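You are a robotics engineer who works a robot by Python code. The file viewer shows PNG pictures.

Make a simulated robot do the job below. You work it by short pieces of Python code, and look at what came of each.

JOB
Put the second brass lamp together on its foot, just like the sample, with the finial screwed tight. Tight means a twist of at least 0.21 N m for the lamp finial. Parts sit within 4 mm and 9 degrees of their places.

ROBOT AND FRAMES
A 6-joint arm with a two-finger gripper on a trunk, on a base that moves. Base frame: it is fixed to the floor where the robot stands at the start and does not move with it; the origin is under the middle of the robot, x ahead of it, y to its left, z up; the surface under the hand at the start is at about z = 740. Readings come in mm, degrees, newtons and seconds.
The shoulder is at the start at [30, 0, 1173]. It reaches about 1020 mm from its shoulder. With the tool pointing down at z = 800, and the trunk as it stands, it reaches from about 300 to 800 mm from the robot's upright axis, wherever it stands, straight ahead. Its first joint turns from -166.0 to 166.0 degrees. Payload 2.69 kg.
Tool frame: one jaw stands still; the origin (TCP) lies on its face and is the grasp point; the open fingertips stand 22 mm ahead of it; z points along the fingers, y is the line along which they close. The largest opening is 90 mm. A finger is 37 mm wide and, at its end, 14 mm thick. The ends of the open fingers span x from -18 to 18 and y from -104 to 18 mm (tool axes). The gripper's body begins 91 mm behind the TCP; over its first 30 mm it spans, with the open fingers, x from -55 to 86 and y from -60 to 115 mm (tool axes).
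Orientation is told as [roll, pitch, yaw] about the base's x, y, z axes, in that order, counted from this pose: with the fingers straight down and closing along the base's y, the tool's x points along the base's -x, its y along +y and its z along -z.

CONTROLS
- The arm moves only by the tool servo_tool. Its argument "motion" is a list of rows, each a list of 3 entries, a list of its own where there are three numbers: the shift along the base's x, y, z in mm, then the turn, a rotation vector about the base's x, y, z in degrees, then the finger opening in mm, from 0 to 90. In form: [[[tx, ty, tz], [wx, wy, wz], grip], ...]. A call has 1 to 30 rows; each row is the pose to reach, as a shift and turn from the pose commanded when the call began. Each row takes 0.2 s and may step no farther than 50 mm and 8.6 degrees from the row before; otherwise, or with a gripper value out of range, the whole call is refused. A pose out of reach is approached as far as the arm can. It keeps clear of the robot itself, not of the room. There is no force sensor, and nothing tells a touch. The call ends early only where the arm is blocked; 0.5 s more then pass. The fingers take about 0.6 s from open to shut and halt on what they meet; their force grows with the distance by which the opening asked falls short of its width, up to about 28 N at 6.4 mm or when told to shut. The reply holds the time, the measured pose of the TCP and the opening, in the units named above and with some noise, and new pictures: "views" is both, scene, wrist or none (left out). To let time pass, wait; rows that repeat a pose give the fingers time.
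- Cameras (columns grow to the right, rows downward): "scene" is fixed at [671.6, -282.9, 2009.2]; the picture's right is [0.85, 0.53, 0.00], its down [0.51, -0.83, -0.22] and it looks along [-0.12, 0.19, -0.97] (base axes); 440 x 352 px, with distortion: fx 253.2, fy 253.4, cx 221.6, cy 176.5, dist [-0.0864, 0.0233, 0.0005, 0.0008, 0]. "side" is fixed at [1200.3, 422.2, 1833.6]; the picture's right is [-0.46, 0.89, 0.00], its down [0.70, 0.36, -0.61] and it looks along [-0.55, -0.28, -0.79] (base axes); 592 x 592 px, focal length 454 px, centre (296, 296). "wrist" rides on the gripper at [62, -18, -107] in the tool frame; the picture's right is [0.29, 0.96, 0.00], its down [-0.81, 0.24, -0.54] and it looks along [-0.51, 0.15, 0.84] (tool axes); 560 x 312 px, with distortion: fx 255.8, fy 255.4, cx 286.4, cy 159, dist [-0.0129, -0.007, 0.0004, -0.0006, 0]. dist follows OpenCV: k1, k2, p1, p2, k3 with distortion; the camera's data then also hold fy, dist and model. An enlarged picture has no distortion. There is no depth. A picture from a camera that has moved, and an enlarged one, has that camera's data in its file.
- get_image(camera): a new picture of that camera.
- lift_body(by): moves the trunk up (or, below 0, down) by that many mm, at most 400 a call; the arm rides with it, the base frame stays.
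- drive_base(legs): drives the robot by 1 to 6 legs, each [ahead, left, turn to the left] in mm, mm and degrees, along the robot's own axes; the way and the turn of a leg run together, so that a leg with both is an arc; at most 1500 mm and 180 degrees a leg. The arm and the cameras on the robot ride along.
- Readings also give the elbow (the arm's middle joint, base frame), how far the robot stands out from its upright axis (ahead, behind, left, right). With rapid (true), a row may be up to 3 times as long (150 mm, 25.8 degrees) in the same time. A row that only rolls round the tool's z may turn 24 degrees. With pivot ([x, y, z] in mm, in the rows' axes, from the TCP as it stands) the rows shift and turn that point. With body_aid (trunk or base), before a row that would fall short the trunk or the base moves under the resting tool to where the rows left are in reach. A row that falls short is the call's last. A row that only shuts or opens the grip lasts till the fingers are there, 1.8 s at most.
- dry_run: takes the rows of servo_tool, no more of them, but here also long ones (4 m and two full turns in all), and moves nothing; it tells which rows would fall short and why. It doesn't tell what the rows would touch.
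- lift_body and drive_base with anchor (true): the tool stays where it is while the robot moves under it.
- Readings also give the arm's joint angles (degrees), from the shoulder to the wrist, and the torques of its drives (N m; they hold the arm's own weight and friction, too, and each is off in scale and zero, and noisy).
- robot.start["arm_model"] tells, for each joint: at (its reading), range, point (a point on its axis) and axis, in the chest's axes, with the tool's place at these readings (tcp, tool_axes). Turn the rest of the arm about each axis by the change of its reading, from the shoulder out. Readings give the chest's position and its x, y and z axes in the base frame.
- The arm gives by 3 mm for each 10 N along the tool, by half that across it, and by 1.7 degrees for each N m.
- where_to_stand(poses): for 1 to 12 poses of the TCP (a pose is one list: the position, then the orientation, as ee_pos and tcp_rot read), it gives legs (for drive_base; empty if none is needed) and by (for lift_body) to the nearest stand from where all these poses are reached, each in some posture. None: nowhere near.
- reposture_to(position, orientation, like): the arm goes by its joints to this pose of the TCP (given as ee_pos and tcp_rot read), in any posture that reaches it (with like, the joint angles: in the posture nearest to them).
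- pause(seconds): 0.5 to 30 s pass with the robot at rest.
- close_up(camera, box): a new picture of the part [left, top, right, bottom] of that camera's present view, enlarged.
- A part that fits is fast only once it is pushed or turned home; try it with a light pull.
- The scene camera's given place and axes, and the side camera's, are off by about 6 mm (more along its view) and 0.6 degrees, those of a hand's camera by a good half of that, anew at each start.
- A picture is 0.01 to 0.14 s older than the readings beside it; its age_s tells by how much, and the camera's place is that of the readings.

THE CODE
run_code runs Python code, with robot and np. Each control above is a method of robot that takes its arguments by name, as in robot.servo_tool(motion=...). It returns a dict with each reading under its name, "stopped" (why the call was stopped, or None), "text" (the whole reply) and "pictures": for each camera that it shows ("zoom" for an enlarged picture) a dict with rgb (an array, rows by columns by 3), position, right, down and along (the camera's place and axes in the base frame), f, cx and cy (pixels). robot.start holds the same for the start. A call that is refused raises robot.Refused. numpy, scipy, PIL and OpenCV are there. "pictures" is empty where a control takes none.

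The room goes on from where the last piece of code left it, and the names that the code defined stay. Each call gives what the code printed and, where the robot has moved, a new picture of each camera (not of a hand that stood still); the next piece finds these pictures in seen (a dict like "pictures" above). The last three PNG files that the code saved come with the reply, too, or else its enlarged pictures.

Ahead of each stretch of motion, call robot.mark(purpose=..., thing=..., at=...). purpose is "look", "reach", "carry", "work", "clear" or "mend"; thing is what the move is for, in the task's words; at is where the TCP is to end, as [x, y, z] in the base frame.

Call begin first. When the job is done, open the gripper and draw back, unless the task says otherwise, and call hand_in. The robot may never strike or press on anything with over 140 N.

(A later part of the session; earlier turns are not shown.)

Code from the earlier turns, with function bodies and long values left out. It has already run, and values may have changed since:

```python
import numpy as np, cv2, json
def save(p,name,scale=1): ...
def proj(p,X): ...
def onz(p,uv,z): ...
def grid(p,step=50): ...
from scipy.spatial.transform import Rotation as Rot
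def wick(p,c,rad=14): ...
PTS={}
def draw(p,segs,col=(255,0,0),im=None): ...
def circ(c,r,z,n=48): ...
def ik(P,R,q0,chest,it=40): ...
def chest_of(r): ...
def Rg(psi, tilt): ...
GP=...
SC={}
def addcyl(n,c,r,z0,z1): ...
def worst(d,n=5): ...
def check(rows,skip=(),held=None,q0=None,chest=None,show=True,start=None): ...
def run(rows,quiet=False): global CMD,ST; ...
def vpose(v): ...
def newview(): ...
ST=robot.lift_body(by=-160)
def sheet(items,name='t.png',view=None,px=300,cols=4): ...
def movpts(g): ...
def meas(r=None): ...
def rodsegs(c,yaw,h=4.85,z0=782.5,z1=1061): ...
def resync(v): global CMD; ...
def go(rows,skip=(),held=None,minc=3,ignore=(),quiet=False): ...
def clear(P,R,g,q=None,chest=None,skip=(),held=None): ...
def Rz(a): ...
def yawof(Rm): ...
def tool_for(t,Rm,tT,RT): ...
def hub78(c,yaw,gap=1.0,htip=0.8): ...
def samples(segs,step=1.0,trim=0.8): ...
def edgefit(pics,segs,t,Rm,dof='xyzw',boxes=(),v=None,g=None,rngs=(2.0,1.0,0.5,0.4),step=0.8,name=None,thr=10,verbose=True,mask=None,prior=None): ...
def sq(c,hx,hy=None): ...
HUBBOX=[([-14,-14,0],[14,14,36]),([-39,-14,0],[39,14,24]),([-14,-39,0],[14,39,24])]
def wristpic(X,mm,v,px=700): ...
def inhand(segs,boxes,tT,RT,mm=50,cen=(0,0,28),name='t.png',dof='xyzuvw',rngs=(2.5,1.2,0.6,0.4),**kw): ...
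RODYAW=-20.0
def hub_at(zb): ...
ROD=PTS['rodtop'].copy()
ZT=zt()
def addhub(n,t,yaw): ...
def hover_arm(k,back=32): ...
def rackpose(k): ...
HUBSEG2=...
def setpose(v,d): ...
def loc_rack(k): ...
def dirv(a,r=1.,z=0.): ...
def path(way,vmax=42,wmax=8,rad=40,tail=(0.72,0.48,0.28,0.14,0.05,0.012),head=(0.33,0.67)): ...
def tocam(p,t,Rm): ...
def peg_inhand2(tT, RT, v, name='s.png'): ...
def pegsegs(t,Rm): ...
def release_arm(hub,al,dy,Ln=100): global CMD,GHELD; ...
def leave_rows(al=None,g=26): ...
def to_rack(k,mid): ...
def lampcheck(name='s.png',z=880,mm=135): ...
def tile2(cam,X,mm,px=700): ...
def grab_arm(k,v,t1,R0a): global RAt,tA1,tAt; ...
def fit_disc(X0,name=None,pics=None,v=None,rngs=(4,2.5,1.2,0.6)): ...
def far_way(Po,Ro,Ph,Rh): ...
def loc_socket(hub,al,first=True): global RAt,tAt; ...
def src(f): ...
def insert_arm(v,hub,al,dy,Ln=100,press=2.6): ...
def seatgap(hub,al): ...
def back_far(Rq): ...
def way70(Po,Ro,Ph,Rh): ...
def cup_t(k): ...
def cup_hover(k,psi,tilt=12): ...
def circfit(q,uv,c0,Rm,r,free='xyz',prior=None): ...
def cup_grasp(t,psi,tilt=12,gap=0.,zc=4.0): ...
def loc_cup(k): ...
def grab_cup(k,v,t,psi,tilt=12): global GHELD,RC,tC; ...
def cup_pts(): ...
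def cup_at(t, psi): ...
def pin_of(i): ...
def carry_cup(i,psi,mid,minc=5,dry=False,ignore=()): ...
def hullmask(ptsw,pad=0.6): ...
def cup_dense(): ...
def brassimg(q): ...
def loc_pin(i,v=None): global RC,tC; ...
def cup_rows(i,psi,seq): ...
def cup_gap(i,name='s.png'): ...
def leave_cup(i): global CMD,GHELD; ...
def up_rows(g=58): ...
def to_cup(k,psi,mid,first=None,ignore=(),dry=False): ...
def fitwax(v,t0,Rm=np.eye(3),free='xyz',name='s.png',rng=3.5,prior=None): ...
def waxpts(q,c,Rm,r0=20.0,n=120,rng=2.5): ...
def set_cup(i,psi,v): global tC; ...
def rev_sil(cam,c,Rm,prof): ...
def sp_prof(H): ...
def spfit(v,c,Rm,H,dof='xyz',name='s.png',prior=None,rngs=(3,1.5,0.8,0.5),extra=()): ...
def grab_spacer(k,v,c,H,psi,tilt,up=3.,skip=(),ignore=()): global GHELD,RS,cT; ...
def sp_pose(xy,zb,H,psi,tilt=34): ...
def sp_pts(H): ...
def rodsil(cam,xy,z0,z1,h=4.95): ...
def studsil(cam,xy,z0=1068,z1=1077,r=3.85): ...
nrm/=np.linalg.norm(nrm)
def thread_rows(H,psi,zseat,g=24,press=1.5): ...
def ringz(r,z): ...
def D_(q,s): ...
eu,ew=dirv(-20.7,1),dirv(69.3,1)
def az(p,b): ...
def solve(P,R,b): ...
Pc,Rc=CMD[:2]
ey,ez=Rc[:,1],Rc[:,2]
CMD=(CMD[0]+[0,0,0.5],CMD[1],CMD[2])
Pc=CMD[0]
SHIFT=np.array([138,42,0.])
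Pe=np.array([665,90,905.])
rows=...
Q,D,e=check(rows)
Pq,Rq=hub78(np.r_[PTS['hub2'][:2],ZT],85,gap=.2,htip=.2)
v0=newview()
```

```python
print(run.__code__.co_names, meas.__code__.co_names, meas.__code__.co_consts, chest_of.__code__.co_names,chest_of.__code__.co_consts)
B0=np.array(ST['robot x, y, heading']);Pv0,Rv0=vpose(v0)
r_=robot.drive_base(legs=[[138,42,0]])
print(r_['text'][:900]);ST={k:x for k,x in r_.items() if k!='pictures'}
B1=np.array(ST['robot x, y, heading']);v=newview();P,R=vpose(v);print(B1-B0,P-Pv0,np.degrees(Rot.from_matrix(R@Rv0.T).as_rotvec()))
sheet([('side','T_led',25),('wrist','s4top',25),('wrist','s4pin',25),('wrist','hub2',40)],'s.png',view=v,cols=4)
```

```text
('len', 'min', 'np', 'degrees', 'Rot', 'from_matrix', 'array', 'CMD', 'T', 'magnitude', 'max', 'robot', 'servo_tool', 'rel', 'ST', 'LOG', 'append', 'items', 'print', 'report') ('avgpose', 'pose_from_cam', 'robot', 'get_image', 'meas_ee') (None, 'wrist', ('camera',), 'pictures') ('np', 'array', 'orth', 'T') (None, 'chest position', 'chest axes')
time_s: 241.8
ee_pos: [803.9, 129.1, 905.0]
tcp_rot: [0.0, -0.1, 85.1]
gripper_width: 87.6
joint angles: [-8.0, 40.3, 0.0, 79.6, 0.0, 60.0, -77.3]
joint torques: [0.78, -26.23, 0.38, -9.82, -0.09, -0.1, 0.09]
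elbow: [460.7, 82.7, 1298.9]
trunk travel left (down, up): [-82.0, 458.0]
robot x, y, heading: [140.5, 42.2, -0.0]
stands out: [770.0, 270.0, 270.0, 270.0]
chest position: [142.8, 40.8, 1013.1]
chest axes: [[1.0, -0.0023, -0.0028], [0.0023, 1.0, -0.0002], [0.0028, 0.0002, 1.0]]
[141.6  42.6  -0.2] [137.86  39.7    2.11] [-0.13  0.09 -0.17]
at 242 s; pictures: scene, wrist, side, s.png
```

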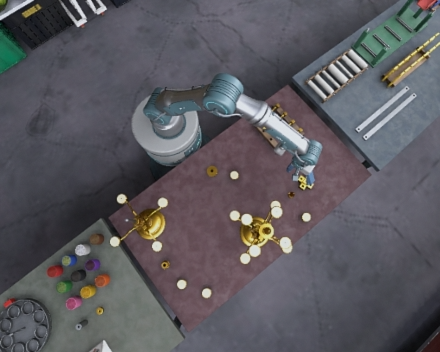

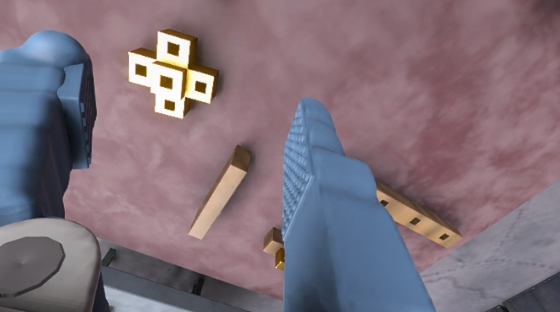

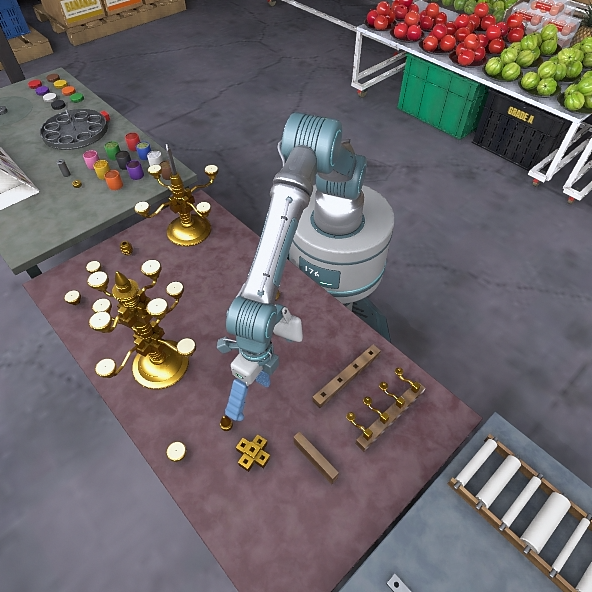

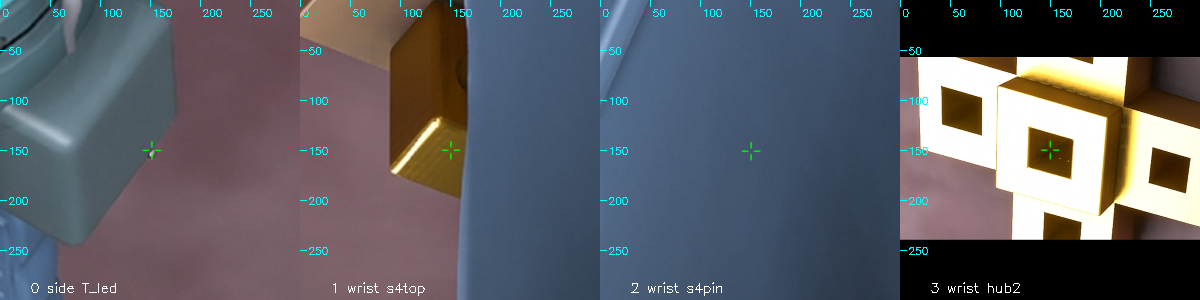

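```python
resync(v);print(CMD[2])
t0=np.r_[PTS['hub2'][:2],ZT];qw=wristpic(t0+[0,0,24],50,v,700)
t2_,R2_=edgefit([qw],HUBSEG2,t0,Rz(85),'xyzw',HUBBOX,v,rngs=(4,2.5,1.2,0.6),name='t.png',prior=[2,2,1,0,0,3])
y2=yawof(R2_);t2_[2]=ZT
Pq,Rq=hub78(t2_,y2,gap=.2,htip=.2);Ph=Pq+[0,0,42]+4*Rq[:,1]
rows=path([CMD,(Ph+[-12,-5,45],Rq,90),(Ph,Rq,90)],rad=40)
Q,D,e=check(rows);print(worst(D,6),y2)
print(worst(clear(Pq,Rq,90,skip=['hub2']),5))
```

```text
90.0
edgefit [912.96 159.49 740.73] [84.93  0.    0.  ] moved [-0.35  0.56  0.93] n [1013] med 0.06 sd [0.05 0.05 0.13 0.03]
9 rows; ikerr 0.0 lim 54 maxdq 6 min|q6| 60 end q [-10.  58.  62.   0.  60. -75.] [('hub2', 'fix', 7.0), ('hub2', 'mov', 29.6), ('bar', 'fix', 41.3), ('table', 'fix', 42.3), ('table', 'mov', 61.6)]
[('hub2', 'fix', 7.0), ('hub2', 'mov', 29.6), ('bar', 'fix', 41.3), ('table', 'fix', 42.3), ('table', 'mov', 61.6), ('fin', 'fix', 65.4)] 84.92895497975799
[('table', 'fix', 0.3), ('table', 'mov', 19.6), ('bar', 'fix', 40.4), ('fin', 'cam', 57.0), ('fin', 'fix', 65.6)]
at 242 s; pictures: t.png
```

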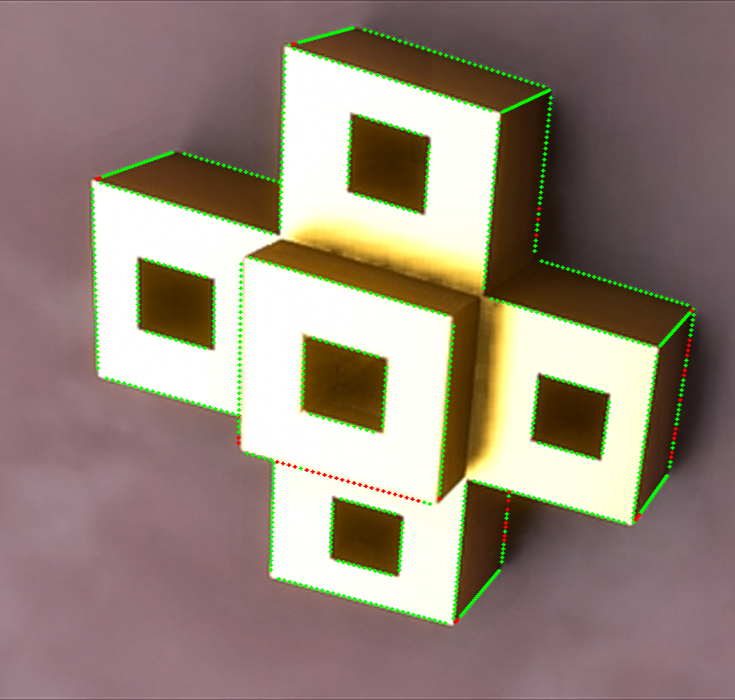

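```python
robot.mark(purpose='reach',thing='upper hub',at=[float(x) for x in Pq])
go(rows,minc=5)
v=newview();qw=wristpic(t2_+[0,0,24],50,v,800)
t3_,R3_=edgefit([qw],HUBSEG2,t2_,Rz(y2),'xyzw',HUBBOX,v,rngs=(3,2,1.2,0.6),name='t.png',prior=[2,2,2,0,0,2])
print(vpose(v)[0]-CMD[0])
```

```text
9 rows; ikerr 0.0 lim 54 maxdq 6 min|q6| 60 end q [-10.  58.  62.   0.  60. -75.] [('hub2', 'fix', 7.0), ('hub2', 'mov', 29.6), ('bar', 'fix', 41.3), ('table', 'fix', 42.3), ('table', 'mov', 61.6)]
t 243.8 pos [872.49 163.05 802.77] err [ 2.6 -0.3 -1.2] [-0.04  0.07  0.2 ] ee-cam [-2.6 -0.8 -1.6] grip 87.6 q [-10.   57.8  62.2   0.   59.9 -75.3] tau [0.59, -31.42, 0.55, -10.02, -0.09, -0.16, 0.18] stopped None
edgefit [912.81 158.14 739.98] [84.94  0.    0.  ] moved [-0.15 -1.35  0.18] n [918] med 0.05 sd [0.02 0.03 0.08 0.03]
[ 1.27 -0.64 -2.02]
at 244 s; pictures: scene, wrist, side, t.png
```

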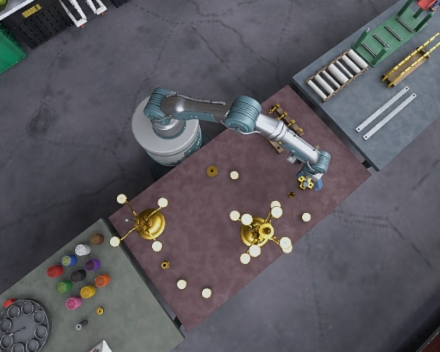

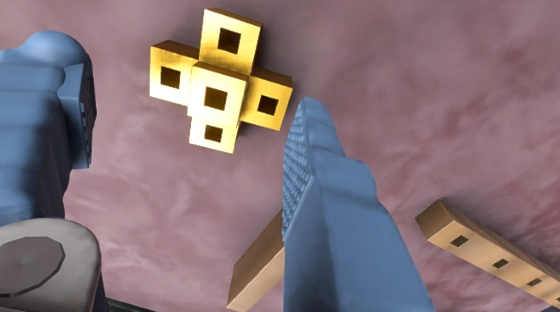

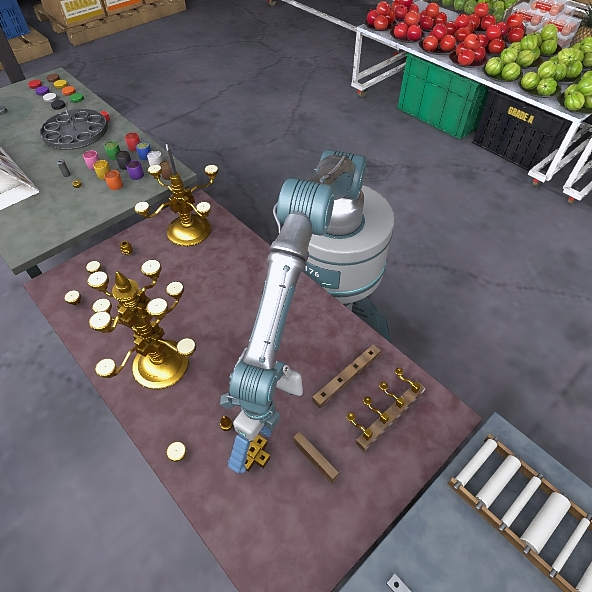

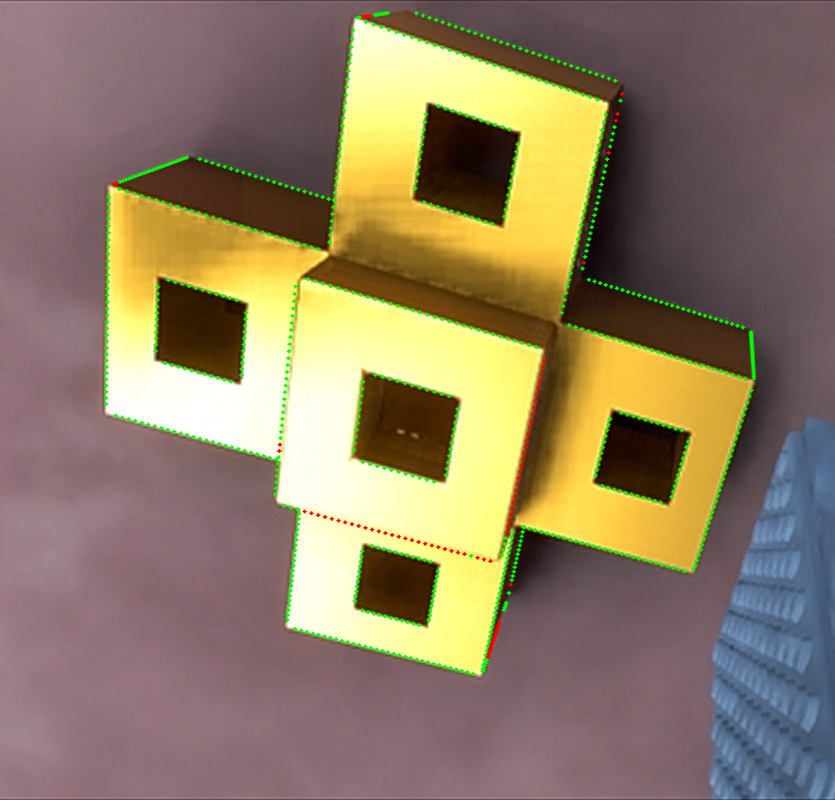

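```python
setpose(v,np.array([0,0,t3_[2]-ZT]));t3_[2]=ZT;resync(v);y2=yawof(R3_)
Pq,Rq=hub78(t3_,y2,gap=.1,htip=.2);ey=Rq[:,1];o=CMD[0]-Pq;h=o[2];lat=o-[0,0,h];up=np.array([0,0,1.])
rows=[(Pq+h*.82*up+.5*lat+1.8*ey,Rq,90),(Pq+h*.55*up+3.2*ey,Rq,90),(Pq+h*.27*up+2.6*ey,Rq,90),(Pq+3.5*up+1.5*ey,Rq,88),(Pq+.6*up+.4*ey,Rq,85),(Pq,Rq,80),(Pq,Rq,64)]
GHELD=78;go(rows,skip=['hub2'],minc=3,ignore=[('table','fix')]);[SC.pop(k) for k in list(SC) if k.startswith('hub2')]
P,R=meas();v,tH,RH=inhand(HUBSEG2,HUBBOX,(t3_-P)@R,R.T@R3_)
P,R=vpose(v);setpose(v,np.array([0,0,(P+R@tH)[2]-ZT]));print(vpose(v)[0]-CMD[0]);resync(v)
```

```text
7 rows; ikerr 0.0 lim 55 maxdq 1 min|q6| 57 end q [-10.  62.  61.   0.  57. -76.] [('table', 'fix', 0.3), ('table', 'mov', 12.8), ('bar', 'fix', 39.2), ('fin', 'cam', 57.0), ('fin', 'fix', 64.2)]
t 246.1 pos [874.39 161.47 763.48] err [ 0.5 -0.1  1.5] [ 0.01 -0.12 -0.41] ee-cam [-1.3 -0.1 -1.3] grip 79.0 q [ -9.9  61.   62.1   0.   56.6 -74.8] tau [-0.19, -32.34, 0.84, -10.16, -0.1, -0.21, 0.1] stopped None
edgefit [912.62 159.15 739.91] [84.61 -0.12 -0.17] moved [-0.18  1.01  0.11] n [851] med 0.04 sd [0.04 0.04 0.07 0.06 0.09 0.04]
in tool [ -1.4  -38.88  23.  ] shift [-0.99  0.28 -0.11] turn (tool axes) [ 0.17 -0.12  0.33]
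[-0.12 -0.15  0.73]
at 246 s; pictures: scene, wrist, side, t.png
```

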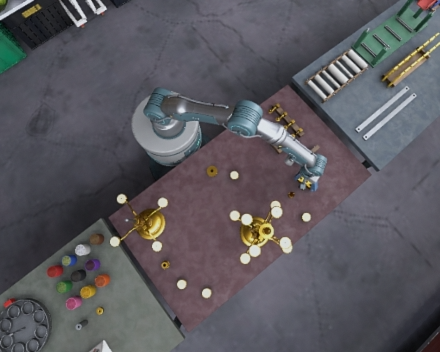

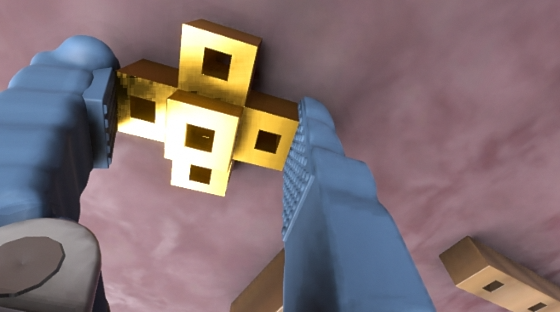

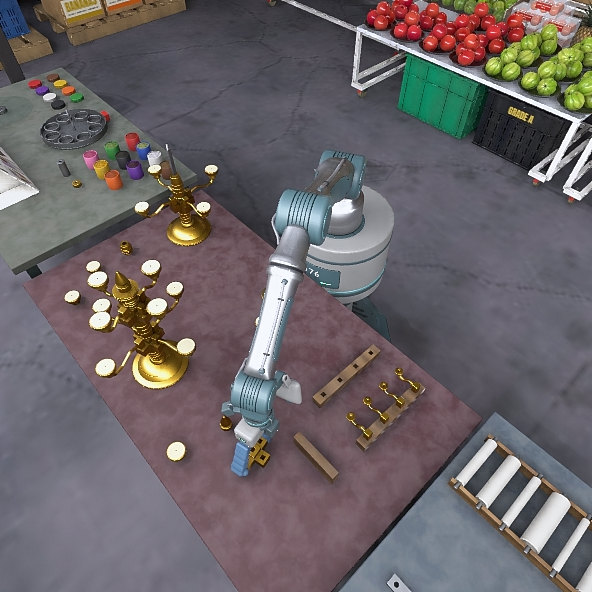

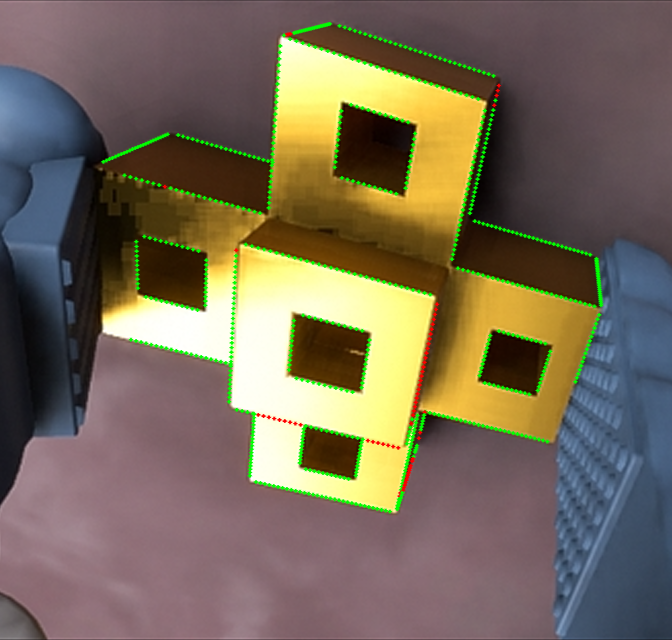

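```python
def hub_at2(zb,yaw=70.): return tool_for(np.r_[ROD[:2],zb],Rz(yaw),tH,RH)
print(RODYAW)
Pc,Rc=CMD[:2];robot.mark(purpose='carry',thing='upper hub',at=[float(x) for x in hub_at2(974.6)[0]])
run([(Pc+[0,0,z],Rc,64) for z in (2.5,8,17,28)])
v,a_,b_=inhand(HUBSEG2,HUBBOX,tH,RH)
```

```text
-20.0
t 247.3 pos [872.99 161.21 791.76] err [-0.8 -0.2  1. ] [-0.27  0.35  0.18] ee-cam [ 1.   2.2 -0.8] grip 78.2 q [-10.   59.   61.5  -0.2  59.6 -74.7] tau [0.59, -37.07, 0.77, -12.71, -0.31, -0.24, 0.16] stopped None
edgefit [912.25 160.1  768.17] [84.82  0.1   0.18] moved [ 0.02  0.03 -0.03] n [856] med 0.04 sd [0.04 0.04 0.06 0.06 0.09 0.04]
in tool [ -1.43 -38.9   23.03] shift [-0.03 -0.02  0.03] turn (tool axes) [ 0.01 -0.04 -0.  ]
at 247 s; pictures: scene, wrist, side, t.png
```

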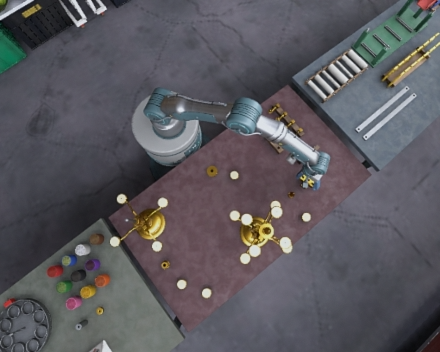

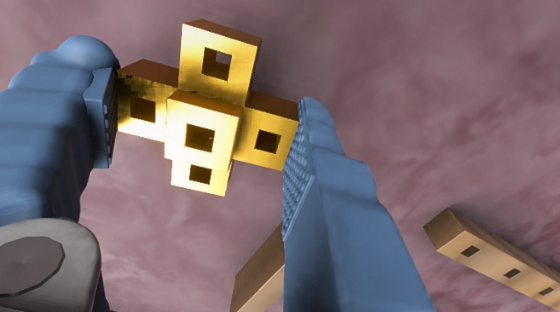

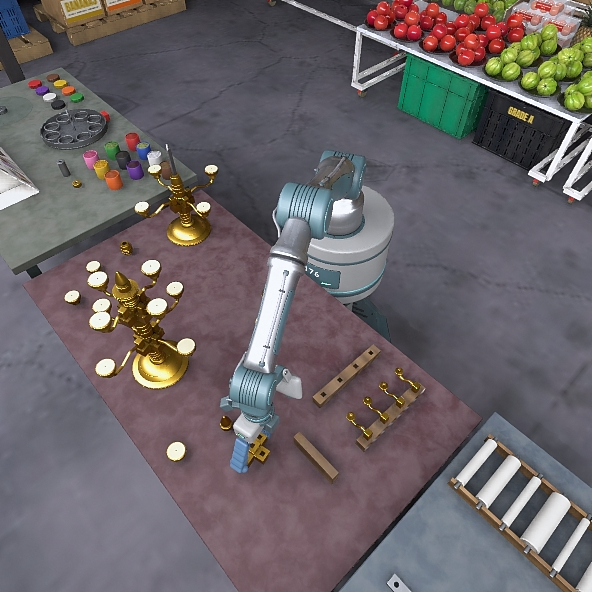

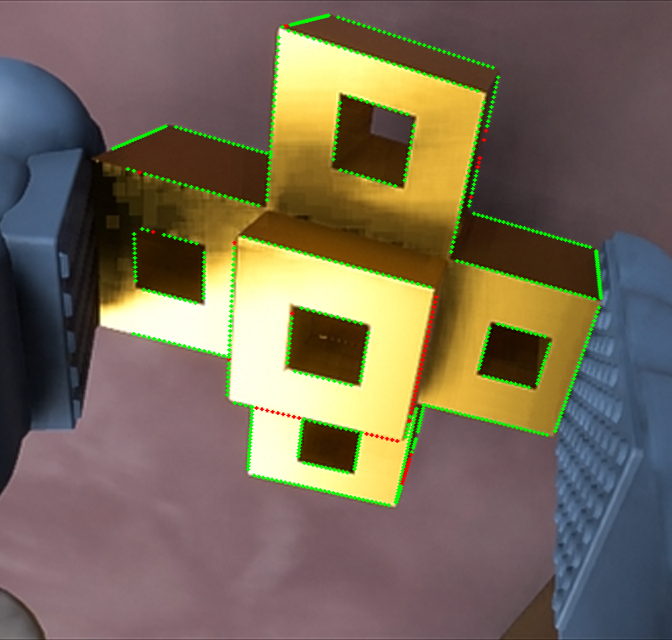

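```python
tH,RH=a_,b_
hubpts=np.vstack([samples(HUBSEG2,4.)[0]]);held=hubpts@RH.T+tH
Pt,Rt=hub_at2(1079+14);Ph=Pt-Rt@[19,22,0]
Pc,Rc=CMD[:2]
rows=path([(Pc,Rc,64),(Pc+[-25,-5,70],Rc,64),(np.array([600,40,1010.]),Rg(80,0),64),(np.array([440,-220,1135.]),Rg(73,0),64),(Ph+[10,18,14],Rt,64),(Ph,Rt,64)],vmax=36,rad=80,head=(0.2,0.45,0.75))
Q,D,e=check(rows,held=held);print(Q[::3].round(),worst(D,8))
go(rows,held=held,minc=8)
v,a_,b_=inhand(HUBSEG2,HUBBOX,tH,RH)
q=wristpic(ROD+[0,0,-15],30,v,900)
save(grid(draw(q,rodsegs(ROD,-20,z0=1000,z1=1062)+[circ(ROD[:2],3.1,1079,24)],(0,200,255))),'s.png')
```

```text
32 rows; ikerr 0.0 lim 30 maxdq 7 min|q6| 55 end q [  69.   10.   94.    0.   76. -139.] [('rod', 'held', 13.9), ('rod', 'fix', 19.2), ('table', 'held', 34.6), ('table', 'fix', 35.7), ('fin', 'held', 41.3)]
[[ -10.   59.   62.   -0.   60.  -75.]
 [ -10.   53.   67.    0.   60.  -75.]
 [  -8.   38.   85.    0.   57.  -76.]
 [  -5.   23.  101.    0.   55.  -77.]
 [   0.    9.  113.    0.   58.  -81.]
 [  11.   -0.  117.    0.   63.  -90.]
 [  26.   -5.  116.    0.   69. -102.]
 [  41.   -5.  111.    0.   75. -115.]
 [  56.   -1.  104.    0.   77. -128.]
 [  67.    7.   96.    0.   77. -137.]
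 [  69.   10.   94.    0.   76. -139.]] [('rod', 'held', 13.9), ('rod', 'fix', 19.2), ('table', 'held', 34.6), ('table', 'fix', 35.7), ('fin', 'held', 41.3), ('bar', 'fix', 41.7), ('table', 'mov', 48.4), ('bar', 'held', 56.4)]
32 rows; ikerr 0.0 lim 30 maxdq 7 min|q6| 55 end q [  69.   10.   94.    0.   76. -139.] [('rod', 'held', 13.9), ('rod', 'fix', 19.2), ('table', 'held', 34.6), ('table', 'fix', 35.7), ('fin', 'held', 41.3)]
t 255.4 pos [ 343.77 -404.37 1117.07] err [2.3 0.4 1.1] [-0.16  0.16  0.44] ee-cam [-1.4  1.4 -0.9] grip 78.2 q [  68.4    8.7   95.3   -0.3   75.6 -138.8] tau [1.37, -20.03, 0.72, -13.51, -0.01, -0.15, 0.11] stopped None
edgefit [ 380.05 -415.59 1093.46] [70.41  0.2   0.15] moved [-0.03 -0.06 -0.01] n [857] med 0.04 sd [0.04 0.04 0.06 0.06 0.08 0.04]
in tool [ -1.37 -38.89  23.04] shift [0.06 0.   0.01] turn (tool axes) [-0.04 -0.03 -0.02]
at 255 s; pictures: scene, wrist, side, t.png, s.png
```

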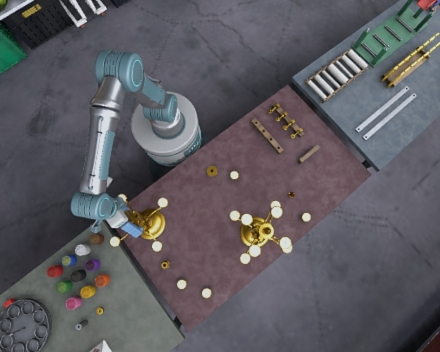

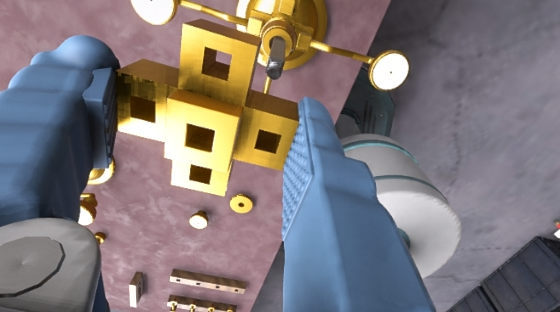

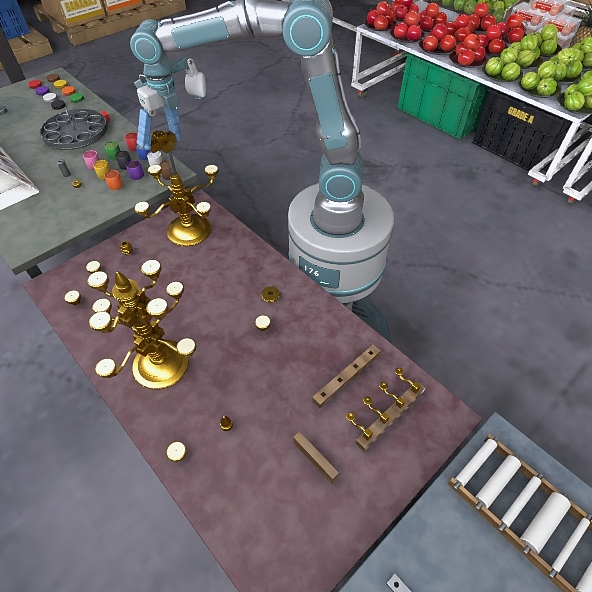

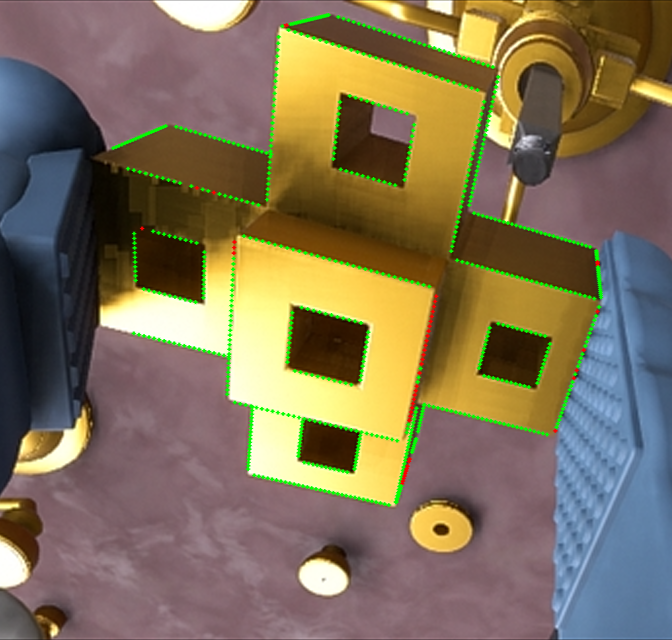

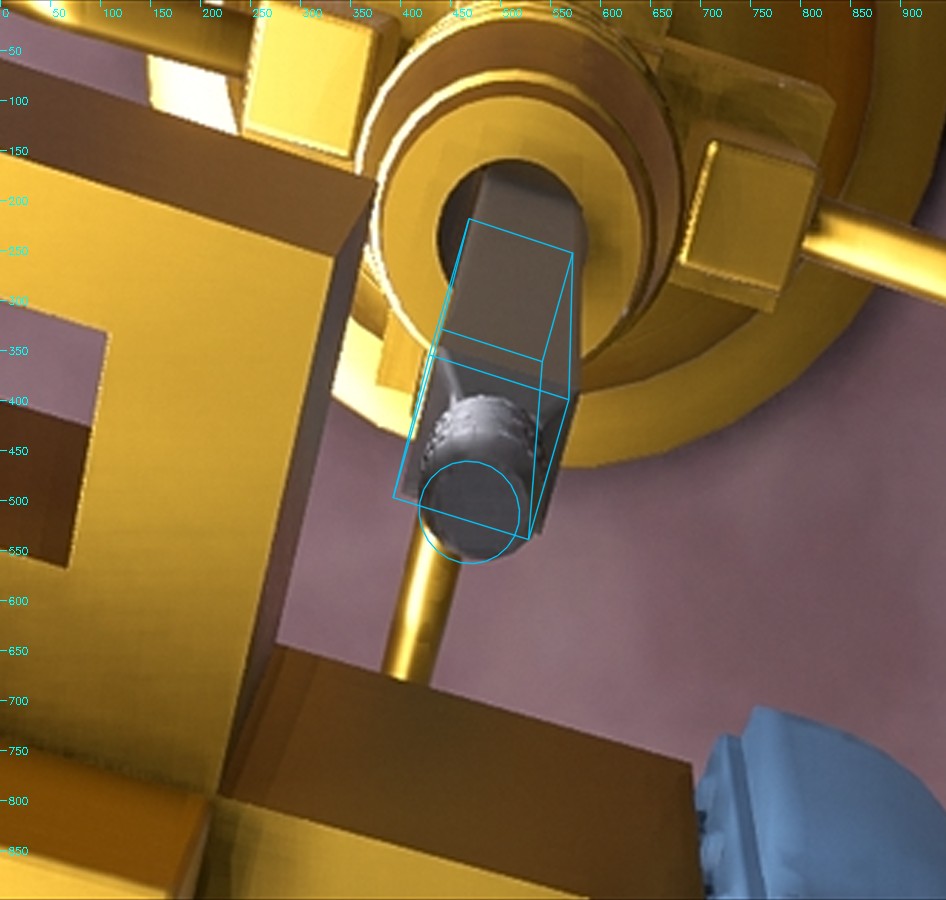

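```python
tH,RH=a_,b_
def rodtopfit(v,name='s.png',mask=None,dof='xyw',extra=()):
    q=wristpic(ROD+[0,0,-15],22,v,900);qg=dict(q,rgb=np.clip((np.asarray(q['rgb'])/255.)**0.6*255,0,255).astype(np.uint8))
    h=4.95;segs=[circ([0,0],3.1,0,32),sq(h,-17) if False else np.array([[h,h,-17],[-h,h,-17],[-h,-h,-17],[h,-h,-17],[h,h,-17]],float)]
    segs+=[np.array([[a*h,b*h,-17],[a*h,b*h,-85]],float) for a in(-1,1) for b in(-1,1)]+list(extra)
    return edgefit([qg],segs,ROD.copy(),Rz(-20),dof,[([-h,-h,-400],[h,h,-17]),([-3,-3,-17],[3,3,-1])],v,rngs=(1.6,1.0,0.5,0.3),step=0.4,thr=3,name=name,mask=mask,prior=[2,2,1,0,0,2])
tr,Rr_=rodtopfit(v)
print(onz(q,(479,507),1079),ROD)
```

```text
edgefit [ 350.59 -427.44 1078.83] [-19.98   0.     0.  ] moved [-0.72 -0.36  0.  ] n [107] med 0.05 sd [0.05 0.07 0.16]
[ 350.67 -427.39 1079.  ] [ 351.31 -427.09 1078.83]
at 255 s; pictures: s.png
```

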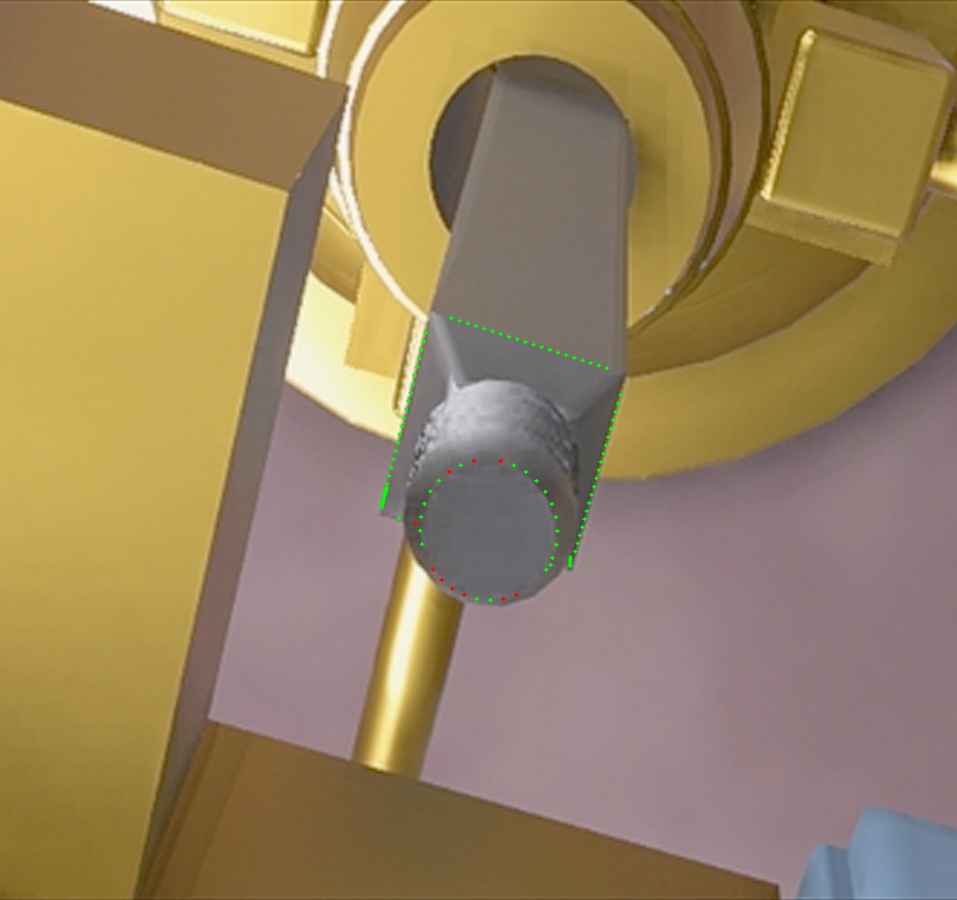

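```python
setpose(v,tr-ROD);resync(v)
def wick_world(v,X,z):
    q=wristpic(X,12,v,300);w=wick(q,proj(q,X)[0]);return onz(q,w,z)
WREF={}
for i in (0,2):
    X=pin_of(i)+[0,0,32.5]
    try: WREF[i]=wick_world(v,X,X[2]);print(i,WREF[i]-X)
    except Exception as e: print(i,e)
Pc,Rc=CMD[:2];Pt,Rt=hub_at2(1089);o=Pc-Pt
rows=[(Pt+f*o,Rt,64) for f in (.8,.45,.17,.04)]+[(*hub_at2(z),64) for z in (1085,1081,1077,1073,1070)]
check(rows,held=held);robot.mark(purpose='work',thing='upper hub',at=[float(x) for x in hub_at2(974.6)[0]])
run(rows)
v,a_,b_=inhand(HUBSEG2,HUBBOX,tH,RH);P,R=vpose(v)
for i in WREF:
    try:
        d=wick_world(v,WREF[i],WREF[i][2])-WREF[i];print(i,'hub - rod',P+R@a_-d-np.r_[ROD[:2],0])
    except Exception as e: print(i,e)
```

```text
0 [-2.22 -3.19  0.  ]
2 [0.81 0.48 0.  ]
9 rows; ikerr 0.0 lim 30 maxdq 1 min|q6| 72 end q [  72.   10.   97.   -0.   72. -142.] [('rod', 'held', 12.1), ('rod', 'fix', 21.0), ('rod', 'mov', 36.5), ('spBon', 'held', 95.5), ('spBon', 'fix', 98.6)]
t 257.5 pos [ 312.94 -416.58 1094.34] err [-1.4 -1.6  1.3] [ 0.37 -0.01 -0.09] ee-cam [-0.6  1.7 -0.4] grip 78.2 q [  72.5    9.7   97.6    0.    72.7 -142.5] tau [0.14, -19.77, 0.62, -13.53, 0.02, -0.27, 0.17] stopped None
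edgefit [ 349.61 -427.76 1071.02] [69.92 -0.39  0.03] moved [ 0.   -0.   -0.01] n [859] med 0.05 sd [0.04 0.04 0.07 0.07 0.08 0.04]
in tool [ -1.37 -38.89  23.05] shift [ 0.   -0.    0.01] turn (tool axes) [ 0.01 -0.02  0.02]
0 hub - rod [  -1.58   -0.91 1071.02]
2 hub - rod [  -2.17   -0.9  1071.02]
at 258 s; pictures: scene, wrist, side, t.png
```

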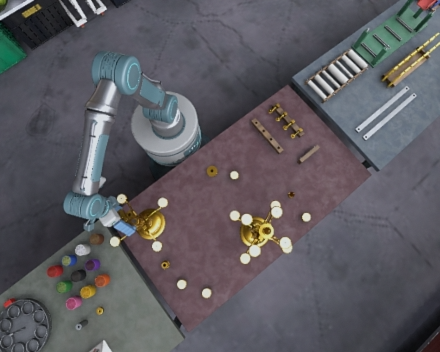

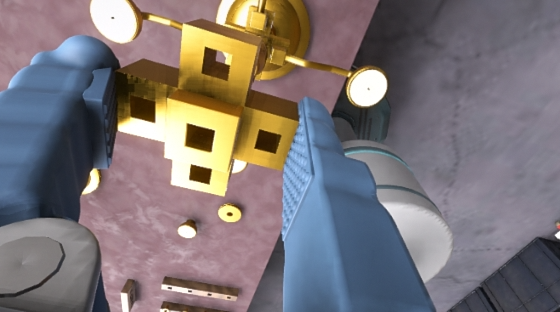

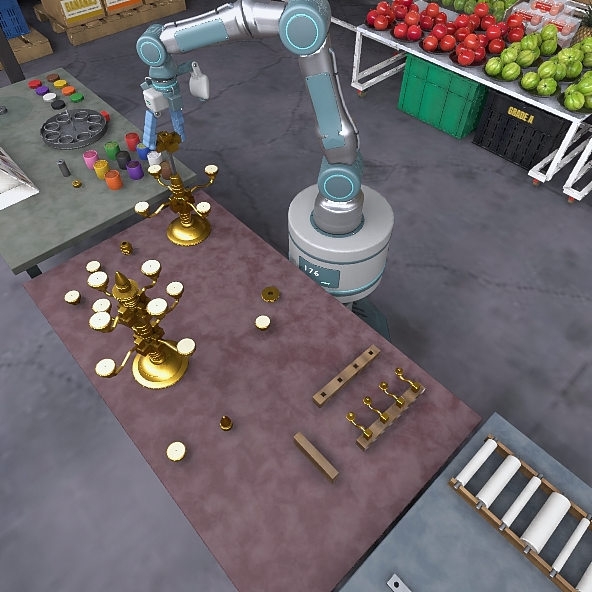

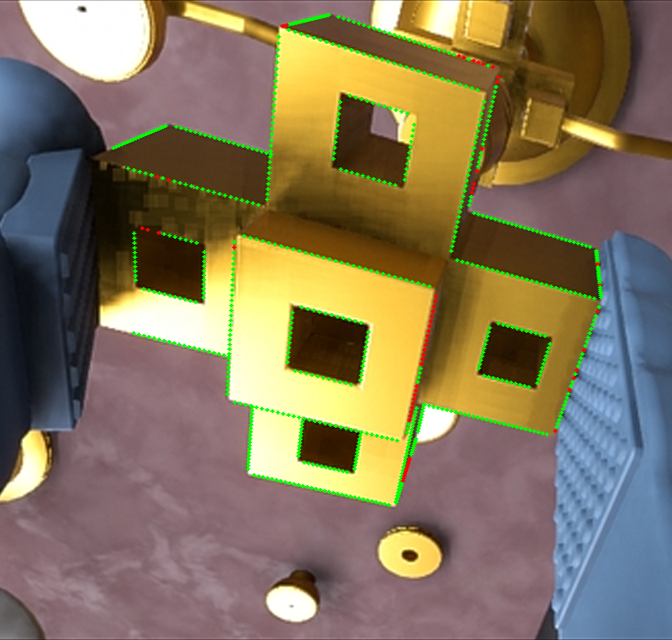

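```python
th_=P+R@a_;Rh_=R@b_
qs=tile2('side',np.r_[ROD[:2],1065],62,1000);qg=dict(qs,rgb=np.clip((np.asarray(qs['rgb'])/255.)**0.7*255,0,255).astype(np.uint8))
ts_,Rs2=edgefit([qg],HUBSEG2,th_,Rh_,'xyz',HUBBOX,v,rngs=(2.5,1.5,0.8),step=0.8,thr=4,name='t.png',prior=[1,1,1,0,0,0])
tr,_=edgefit([qs],rodsil(qs['position'],ROD,1000,1030),np.r_[ROD[:2],0],np.eye(3),'xy',(),None,rngs=(2.5,1.5,0.8),step=0.7,thr=4,name='s.png',prior=[1,1,0,0,0,0])
print('side: hub - rod across',(ts_-tr)@nrm,' wicks',np.array([-1.9,-.9,0])@nrm,' readings',np.array([-1,-.3,0])@nrm,ts_-th_)
```

```text
edgefit [ 348.98 -429.08 1069.51] [69.92 -0.39  0.03] moved [-0.63 -1.33 -1.5 ] n [668] med 0.11 sd [0.69 0.68 0.61]
edgefit [ 351.62 -427.12    0.  ] [0. 0. 0.] moved [ 0.3  -0.03  0.  ] n [80] med 0.16 sd [0.33 0.32]
side: hub - rod across -0.4892695554634963  wicks -0.7148279826865875  readings -0.4985583211791462 [-0.63 -1.33 -1.5 ]
at 258 s; pictures: t.png, s.png
```

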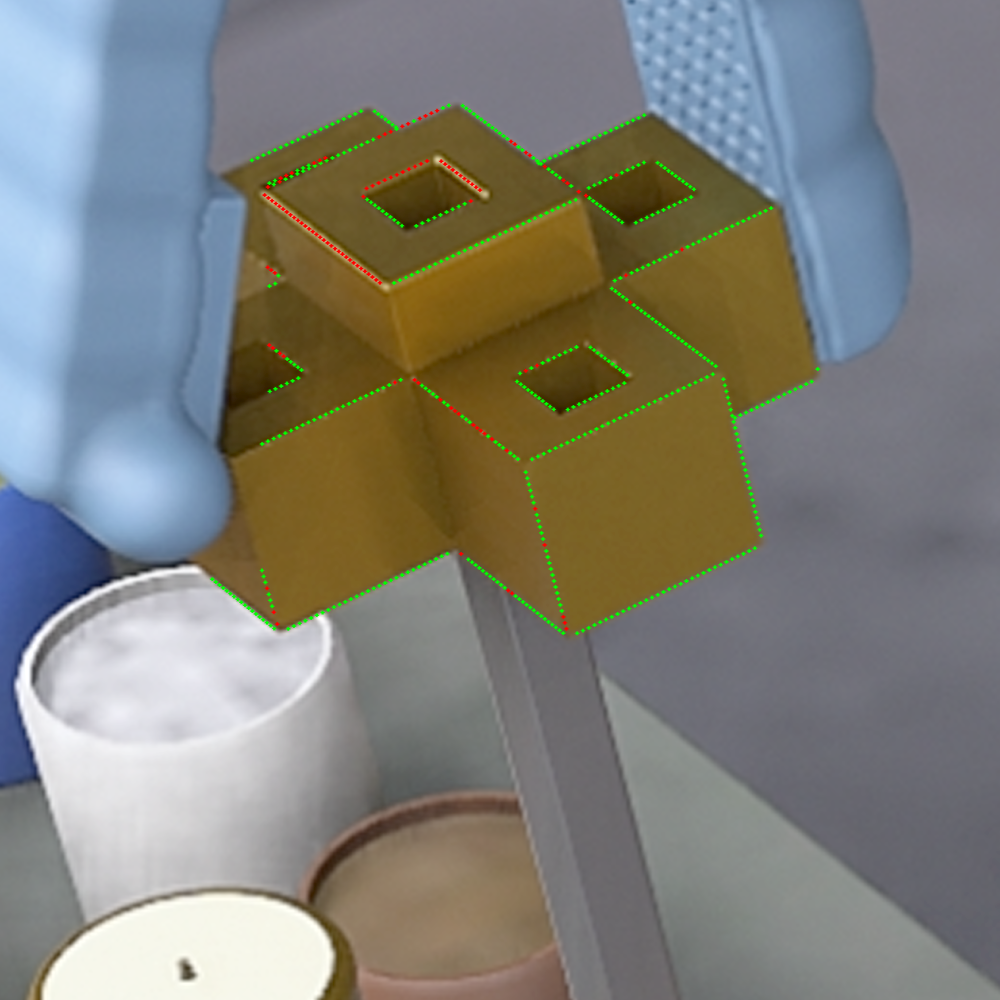

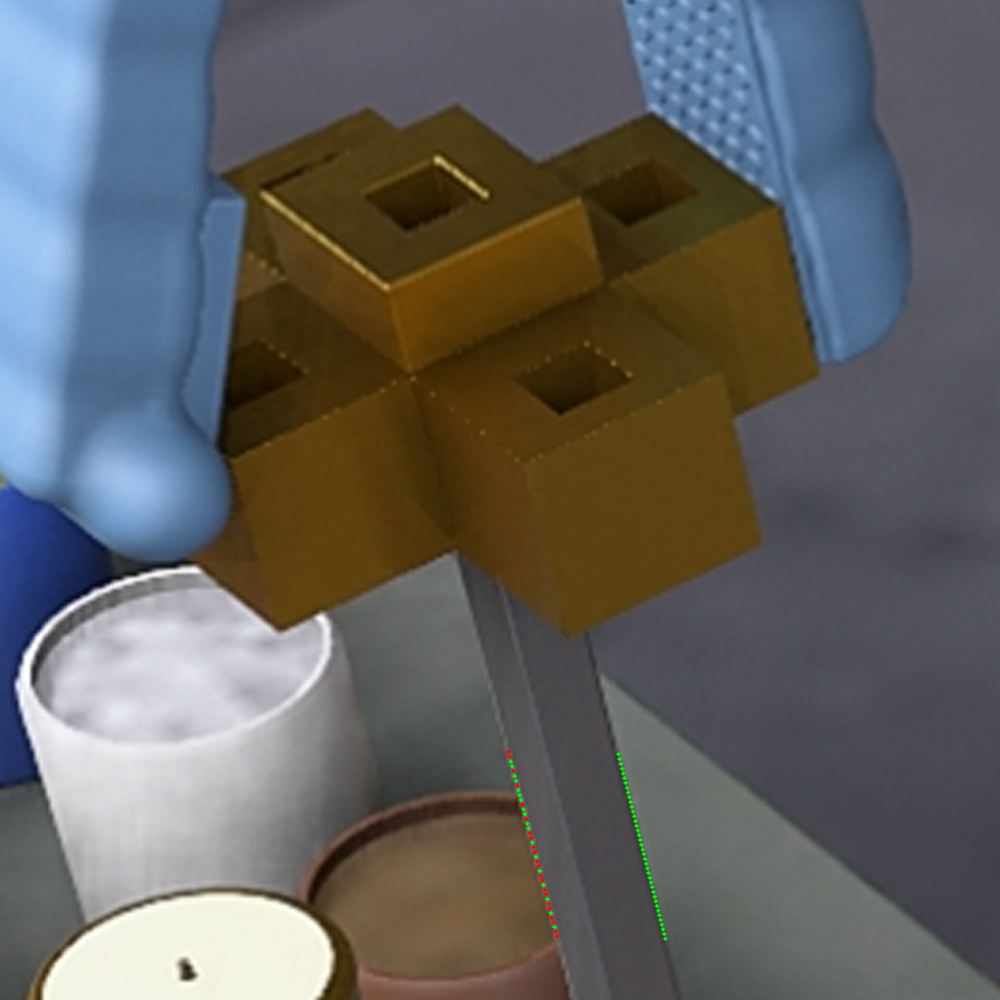

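```python
CMD=(CMD[0]+[-1.25,-0.55,0],CMD[1],CMD[2])
rows=[(*hub_at2(z),64) for z in (1069,1066,1063,1060,1055,1047,1039,1035)]
run(rows)
v,a_,b_=inhand(HUBSEG2,HUBBOX,tH,RH);P,R=vpose(v);th_=P+R@a_
q=wristpic(ROD+[0,0,-5],18,v,800)
save(grid(draw(q,[circ(th_[:2],3.1,1079,24),circ(th_[:2],3.9,th_[2]+36,24)],(0,200,255))),'s.png');print(th_)
```

```text
t 259.5 pos [ 314.44 -416.71 1057.54] err [ 0.1 -1.7 -0.5] [ 0.29 -0.05  0.26] ee-cam [-0.5 -0.2 -0.8] grip 78.2 q [  72.4   11.   101.5    0.1   67.5 -142.8] tau [2.08, -19.16, 0.58, -13.7, -0.27, -0.69, 0.22] stopped None
edgefit [ 351.23 -428.61 1034.05] [70.25 -0.42 -0.02] moved [-0. -0.  0.] n [854] med 0.04 sd [0.04 0.04 0.06 0.07 0.08 0.04]
in tool [ -1.37 -38.89  23.04] shift [ 0. -0. -0.] turn (tool axes) [ 0.02 -0.03  0.01]
[ 351.23 -428.61 1034.05]
at 260 s; pictures: scene, wrist, side, t.png, s.png
```

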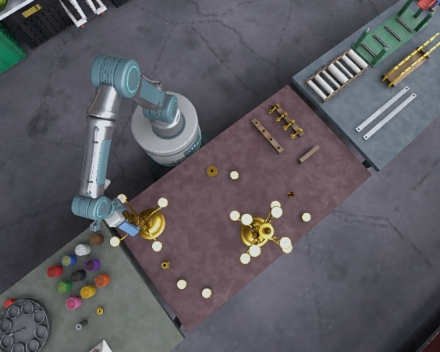

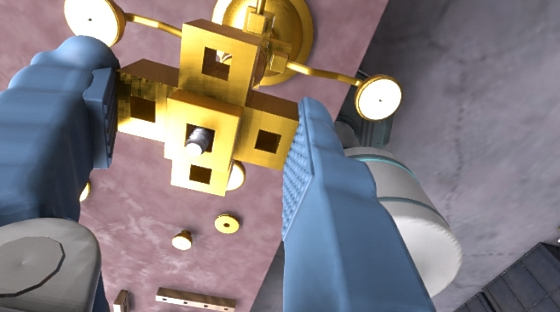

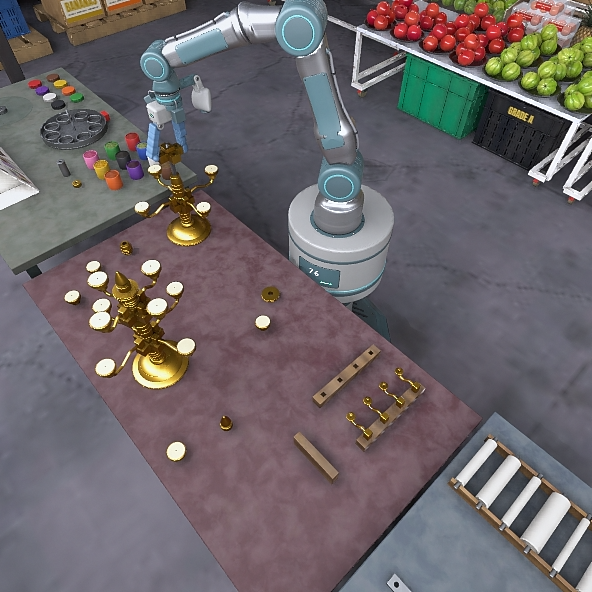

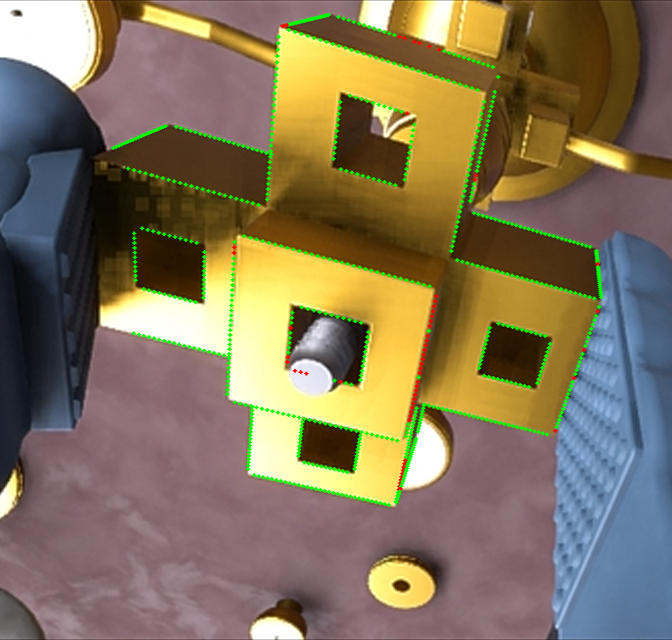

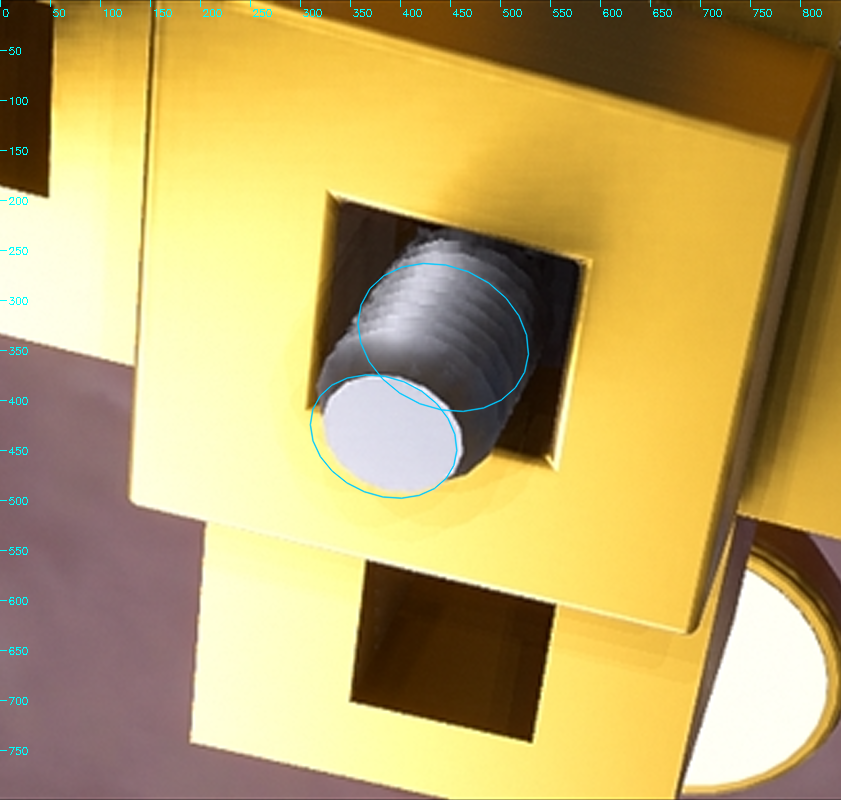

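```python
for z in (1000,985,973):
    P_s,R_s=hub_at2(z);print(z,worst(clear(P_s,R_s,78),5))
m=movpts(78);s=m[m[:,2]<-55];print(np.unique(s[:,1:].round(),axis=0)[-30:].tolist())
print({k:(x.min(0).round(),x.max(0).round()) for k,x in GP.items()} if isinstance(GP,dict) else GP)
Pv,Rv=vpose(v);q=tile2('side',Pv+Rv@[0,-30,-70],70,900)
save(draw(q,[np.array([[0,-39,-81.5],[0,-39,0]])@Rv.T+Pv,circ([-1.4,-39],4,-83,16)@Rv.T+Pv,np.array([[-18,-60,-91],[-18,10,-91],[18,10,-91],[18,-60,-91],[-18,-60,-91]])@Rv.T+Pv],(0,200,255)),'s.png')
```

```text
1000 [('rod', 'mov', 15.3), ('spBon', 'fix', 33.5), ('rod', 'fix', 33.8), ('rod', 'palm', 35.0), ('rod', 'cam', 43.7)]
985 [('rod', 'mov', 11.6), ('rod', 'palm', 20.0), ('spBon', 'fix', 23.5), ('rod', 'cam', 32.9), ('rod', 'fix', 33.8)]
973 [('rod', 'palm', 8.0), ('rod', 'mov', 8.9), ('spBon', 'fix', 20.5), ('rod', 'cam', 27.2), ('spBon', 'mov', 28.2)]
[[-73.0, -83.0], [-73.0, -65.0], [-72.0, -88.0], [-71.0, -94.0], [-71.0, -71.0], [-70.0, -76.0], [-69.0, -82.0], [-69.0, -59.0], [-68.0, -64.0], [-67.0, -87.0], [-66.0, -93.0], [-66.0, -70.0], [-65.0, -75.0], [-64.0, -81.0], [-64.0, -57.0], [-63.0, -63.0], [-62.0, -86.0], [-62.0, -68.0], [-61.0, -92.0], [-60.0, -74.0], [-59.0, -79.0], [-59.0, -56.0], [-58.0, -62.0], [-57.0, -85.0], [-57.0, -67.0], [-56.0, -90.0], [-55.0, -73.0], [-54.0, -78.0], [-53.0, -84.0], [-51.0, -89.0]]
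{'fix': (array([-18.,   0., -91.]), array([18., 28., 22.])), 'palm': (array([ -44.,  -67., -200.]), array([ 44.,  44., -86.])), 'cam': (array([  30.,  -48., -130.]), array([ 86.,  12., -91.])), 'mount': (array([ -55.,   30., -185.]), array([ 45., 116., -88.]))}
at 260 s; pictures: s.png
```

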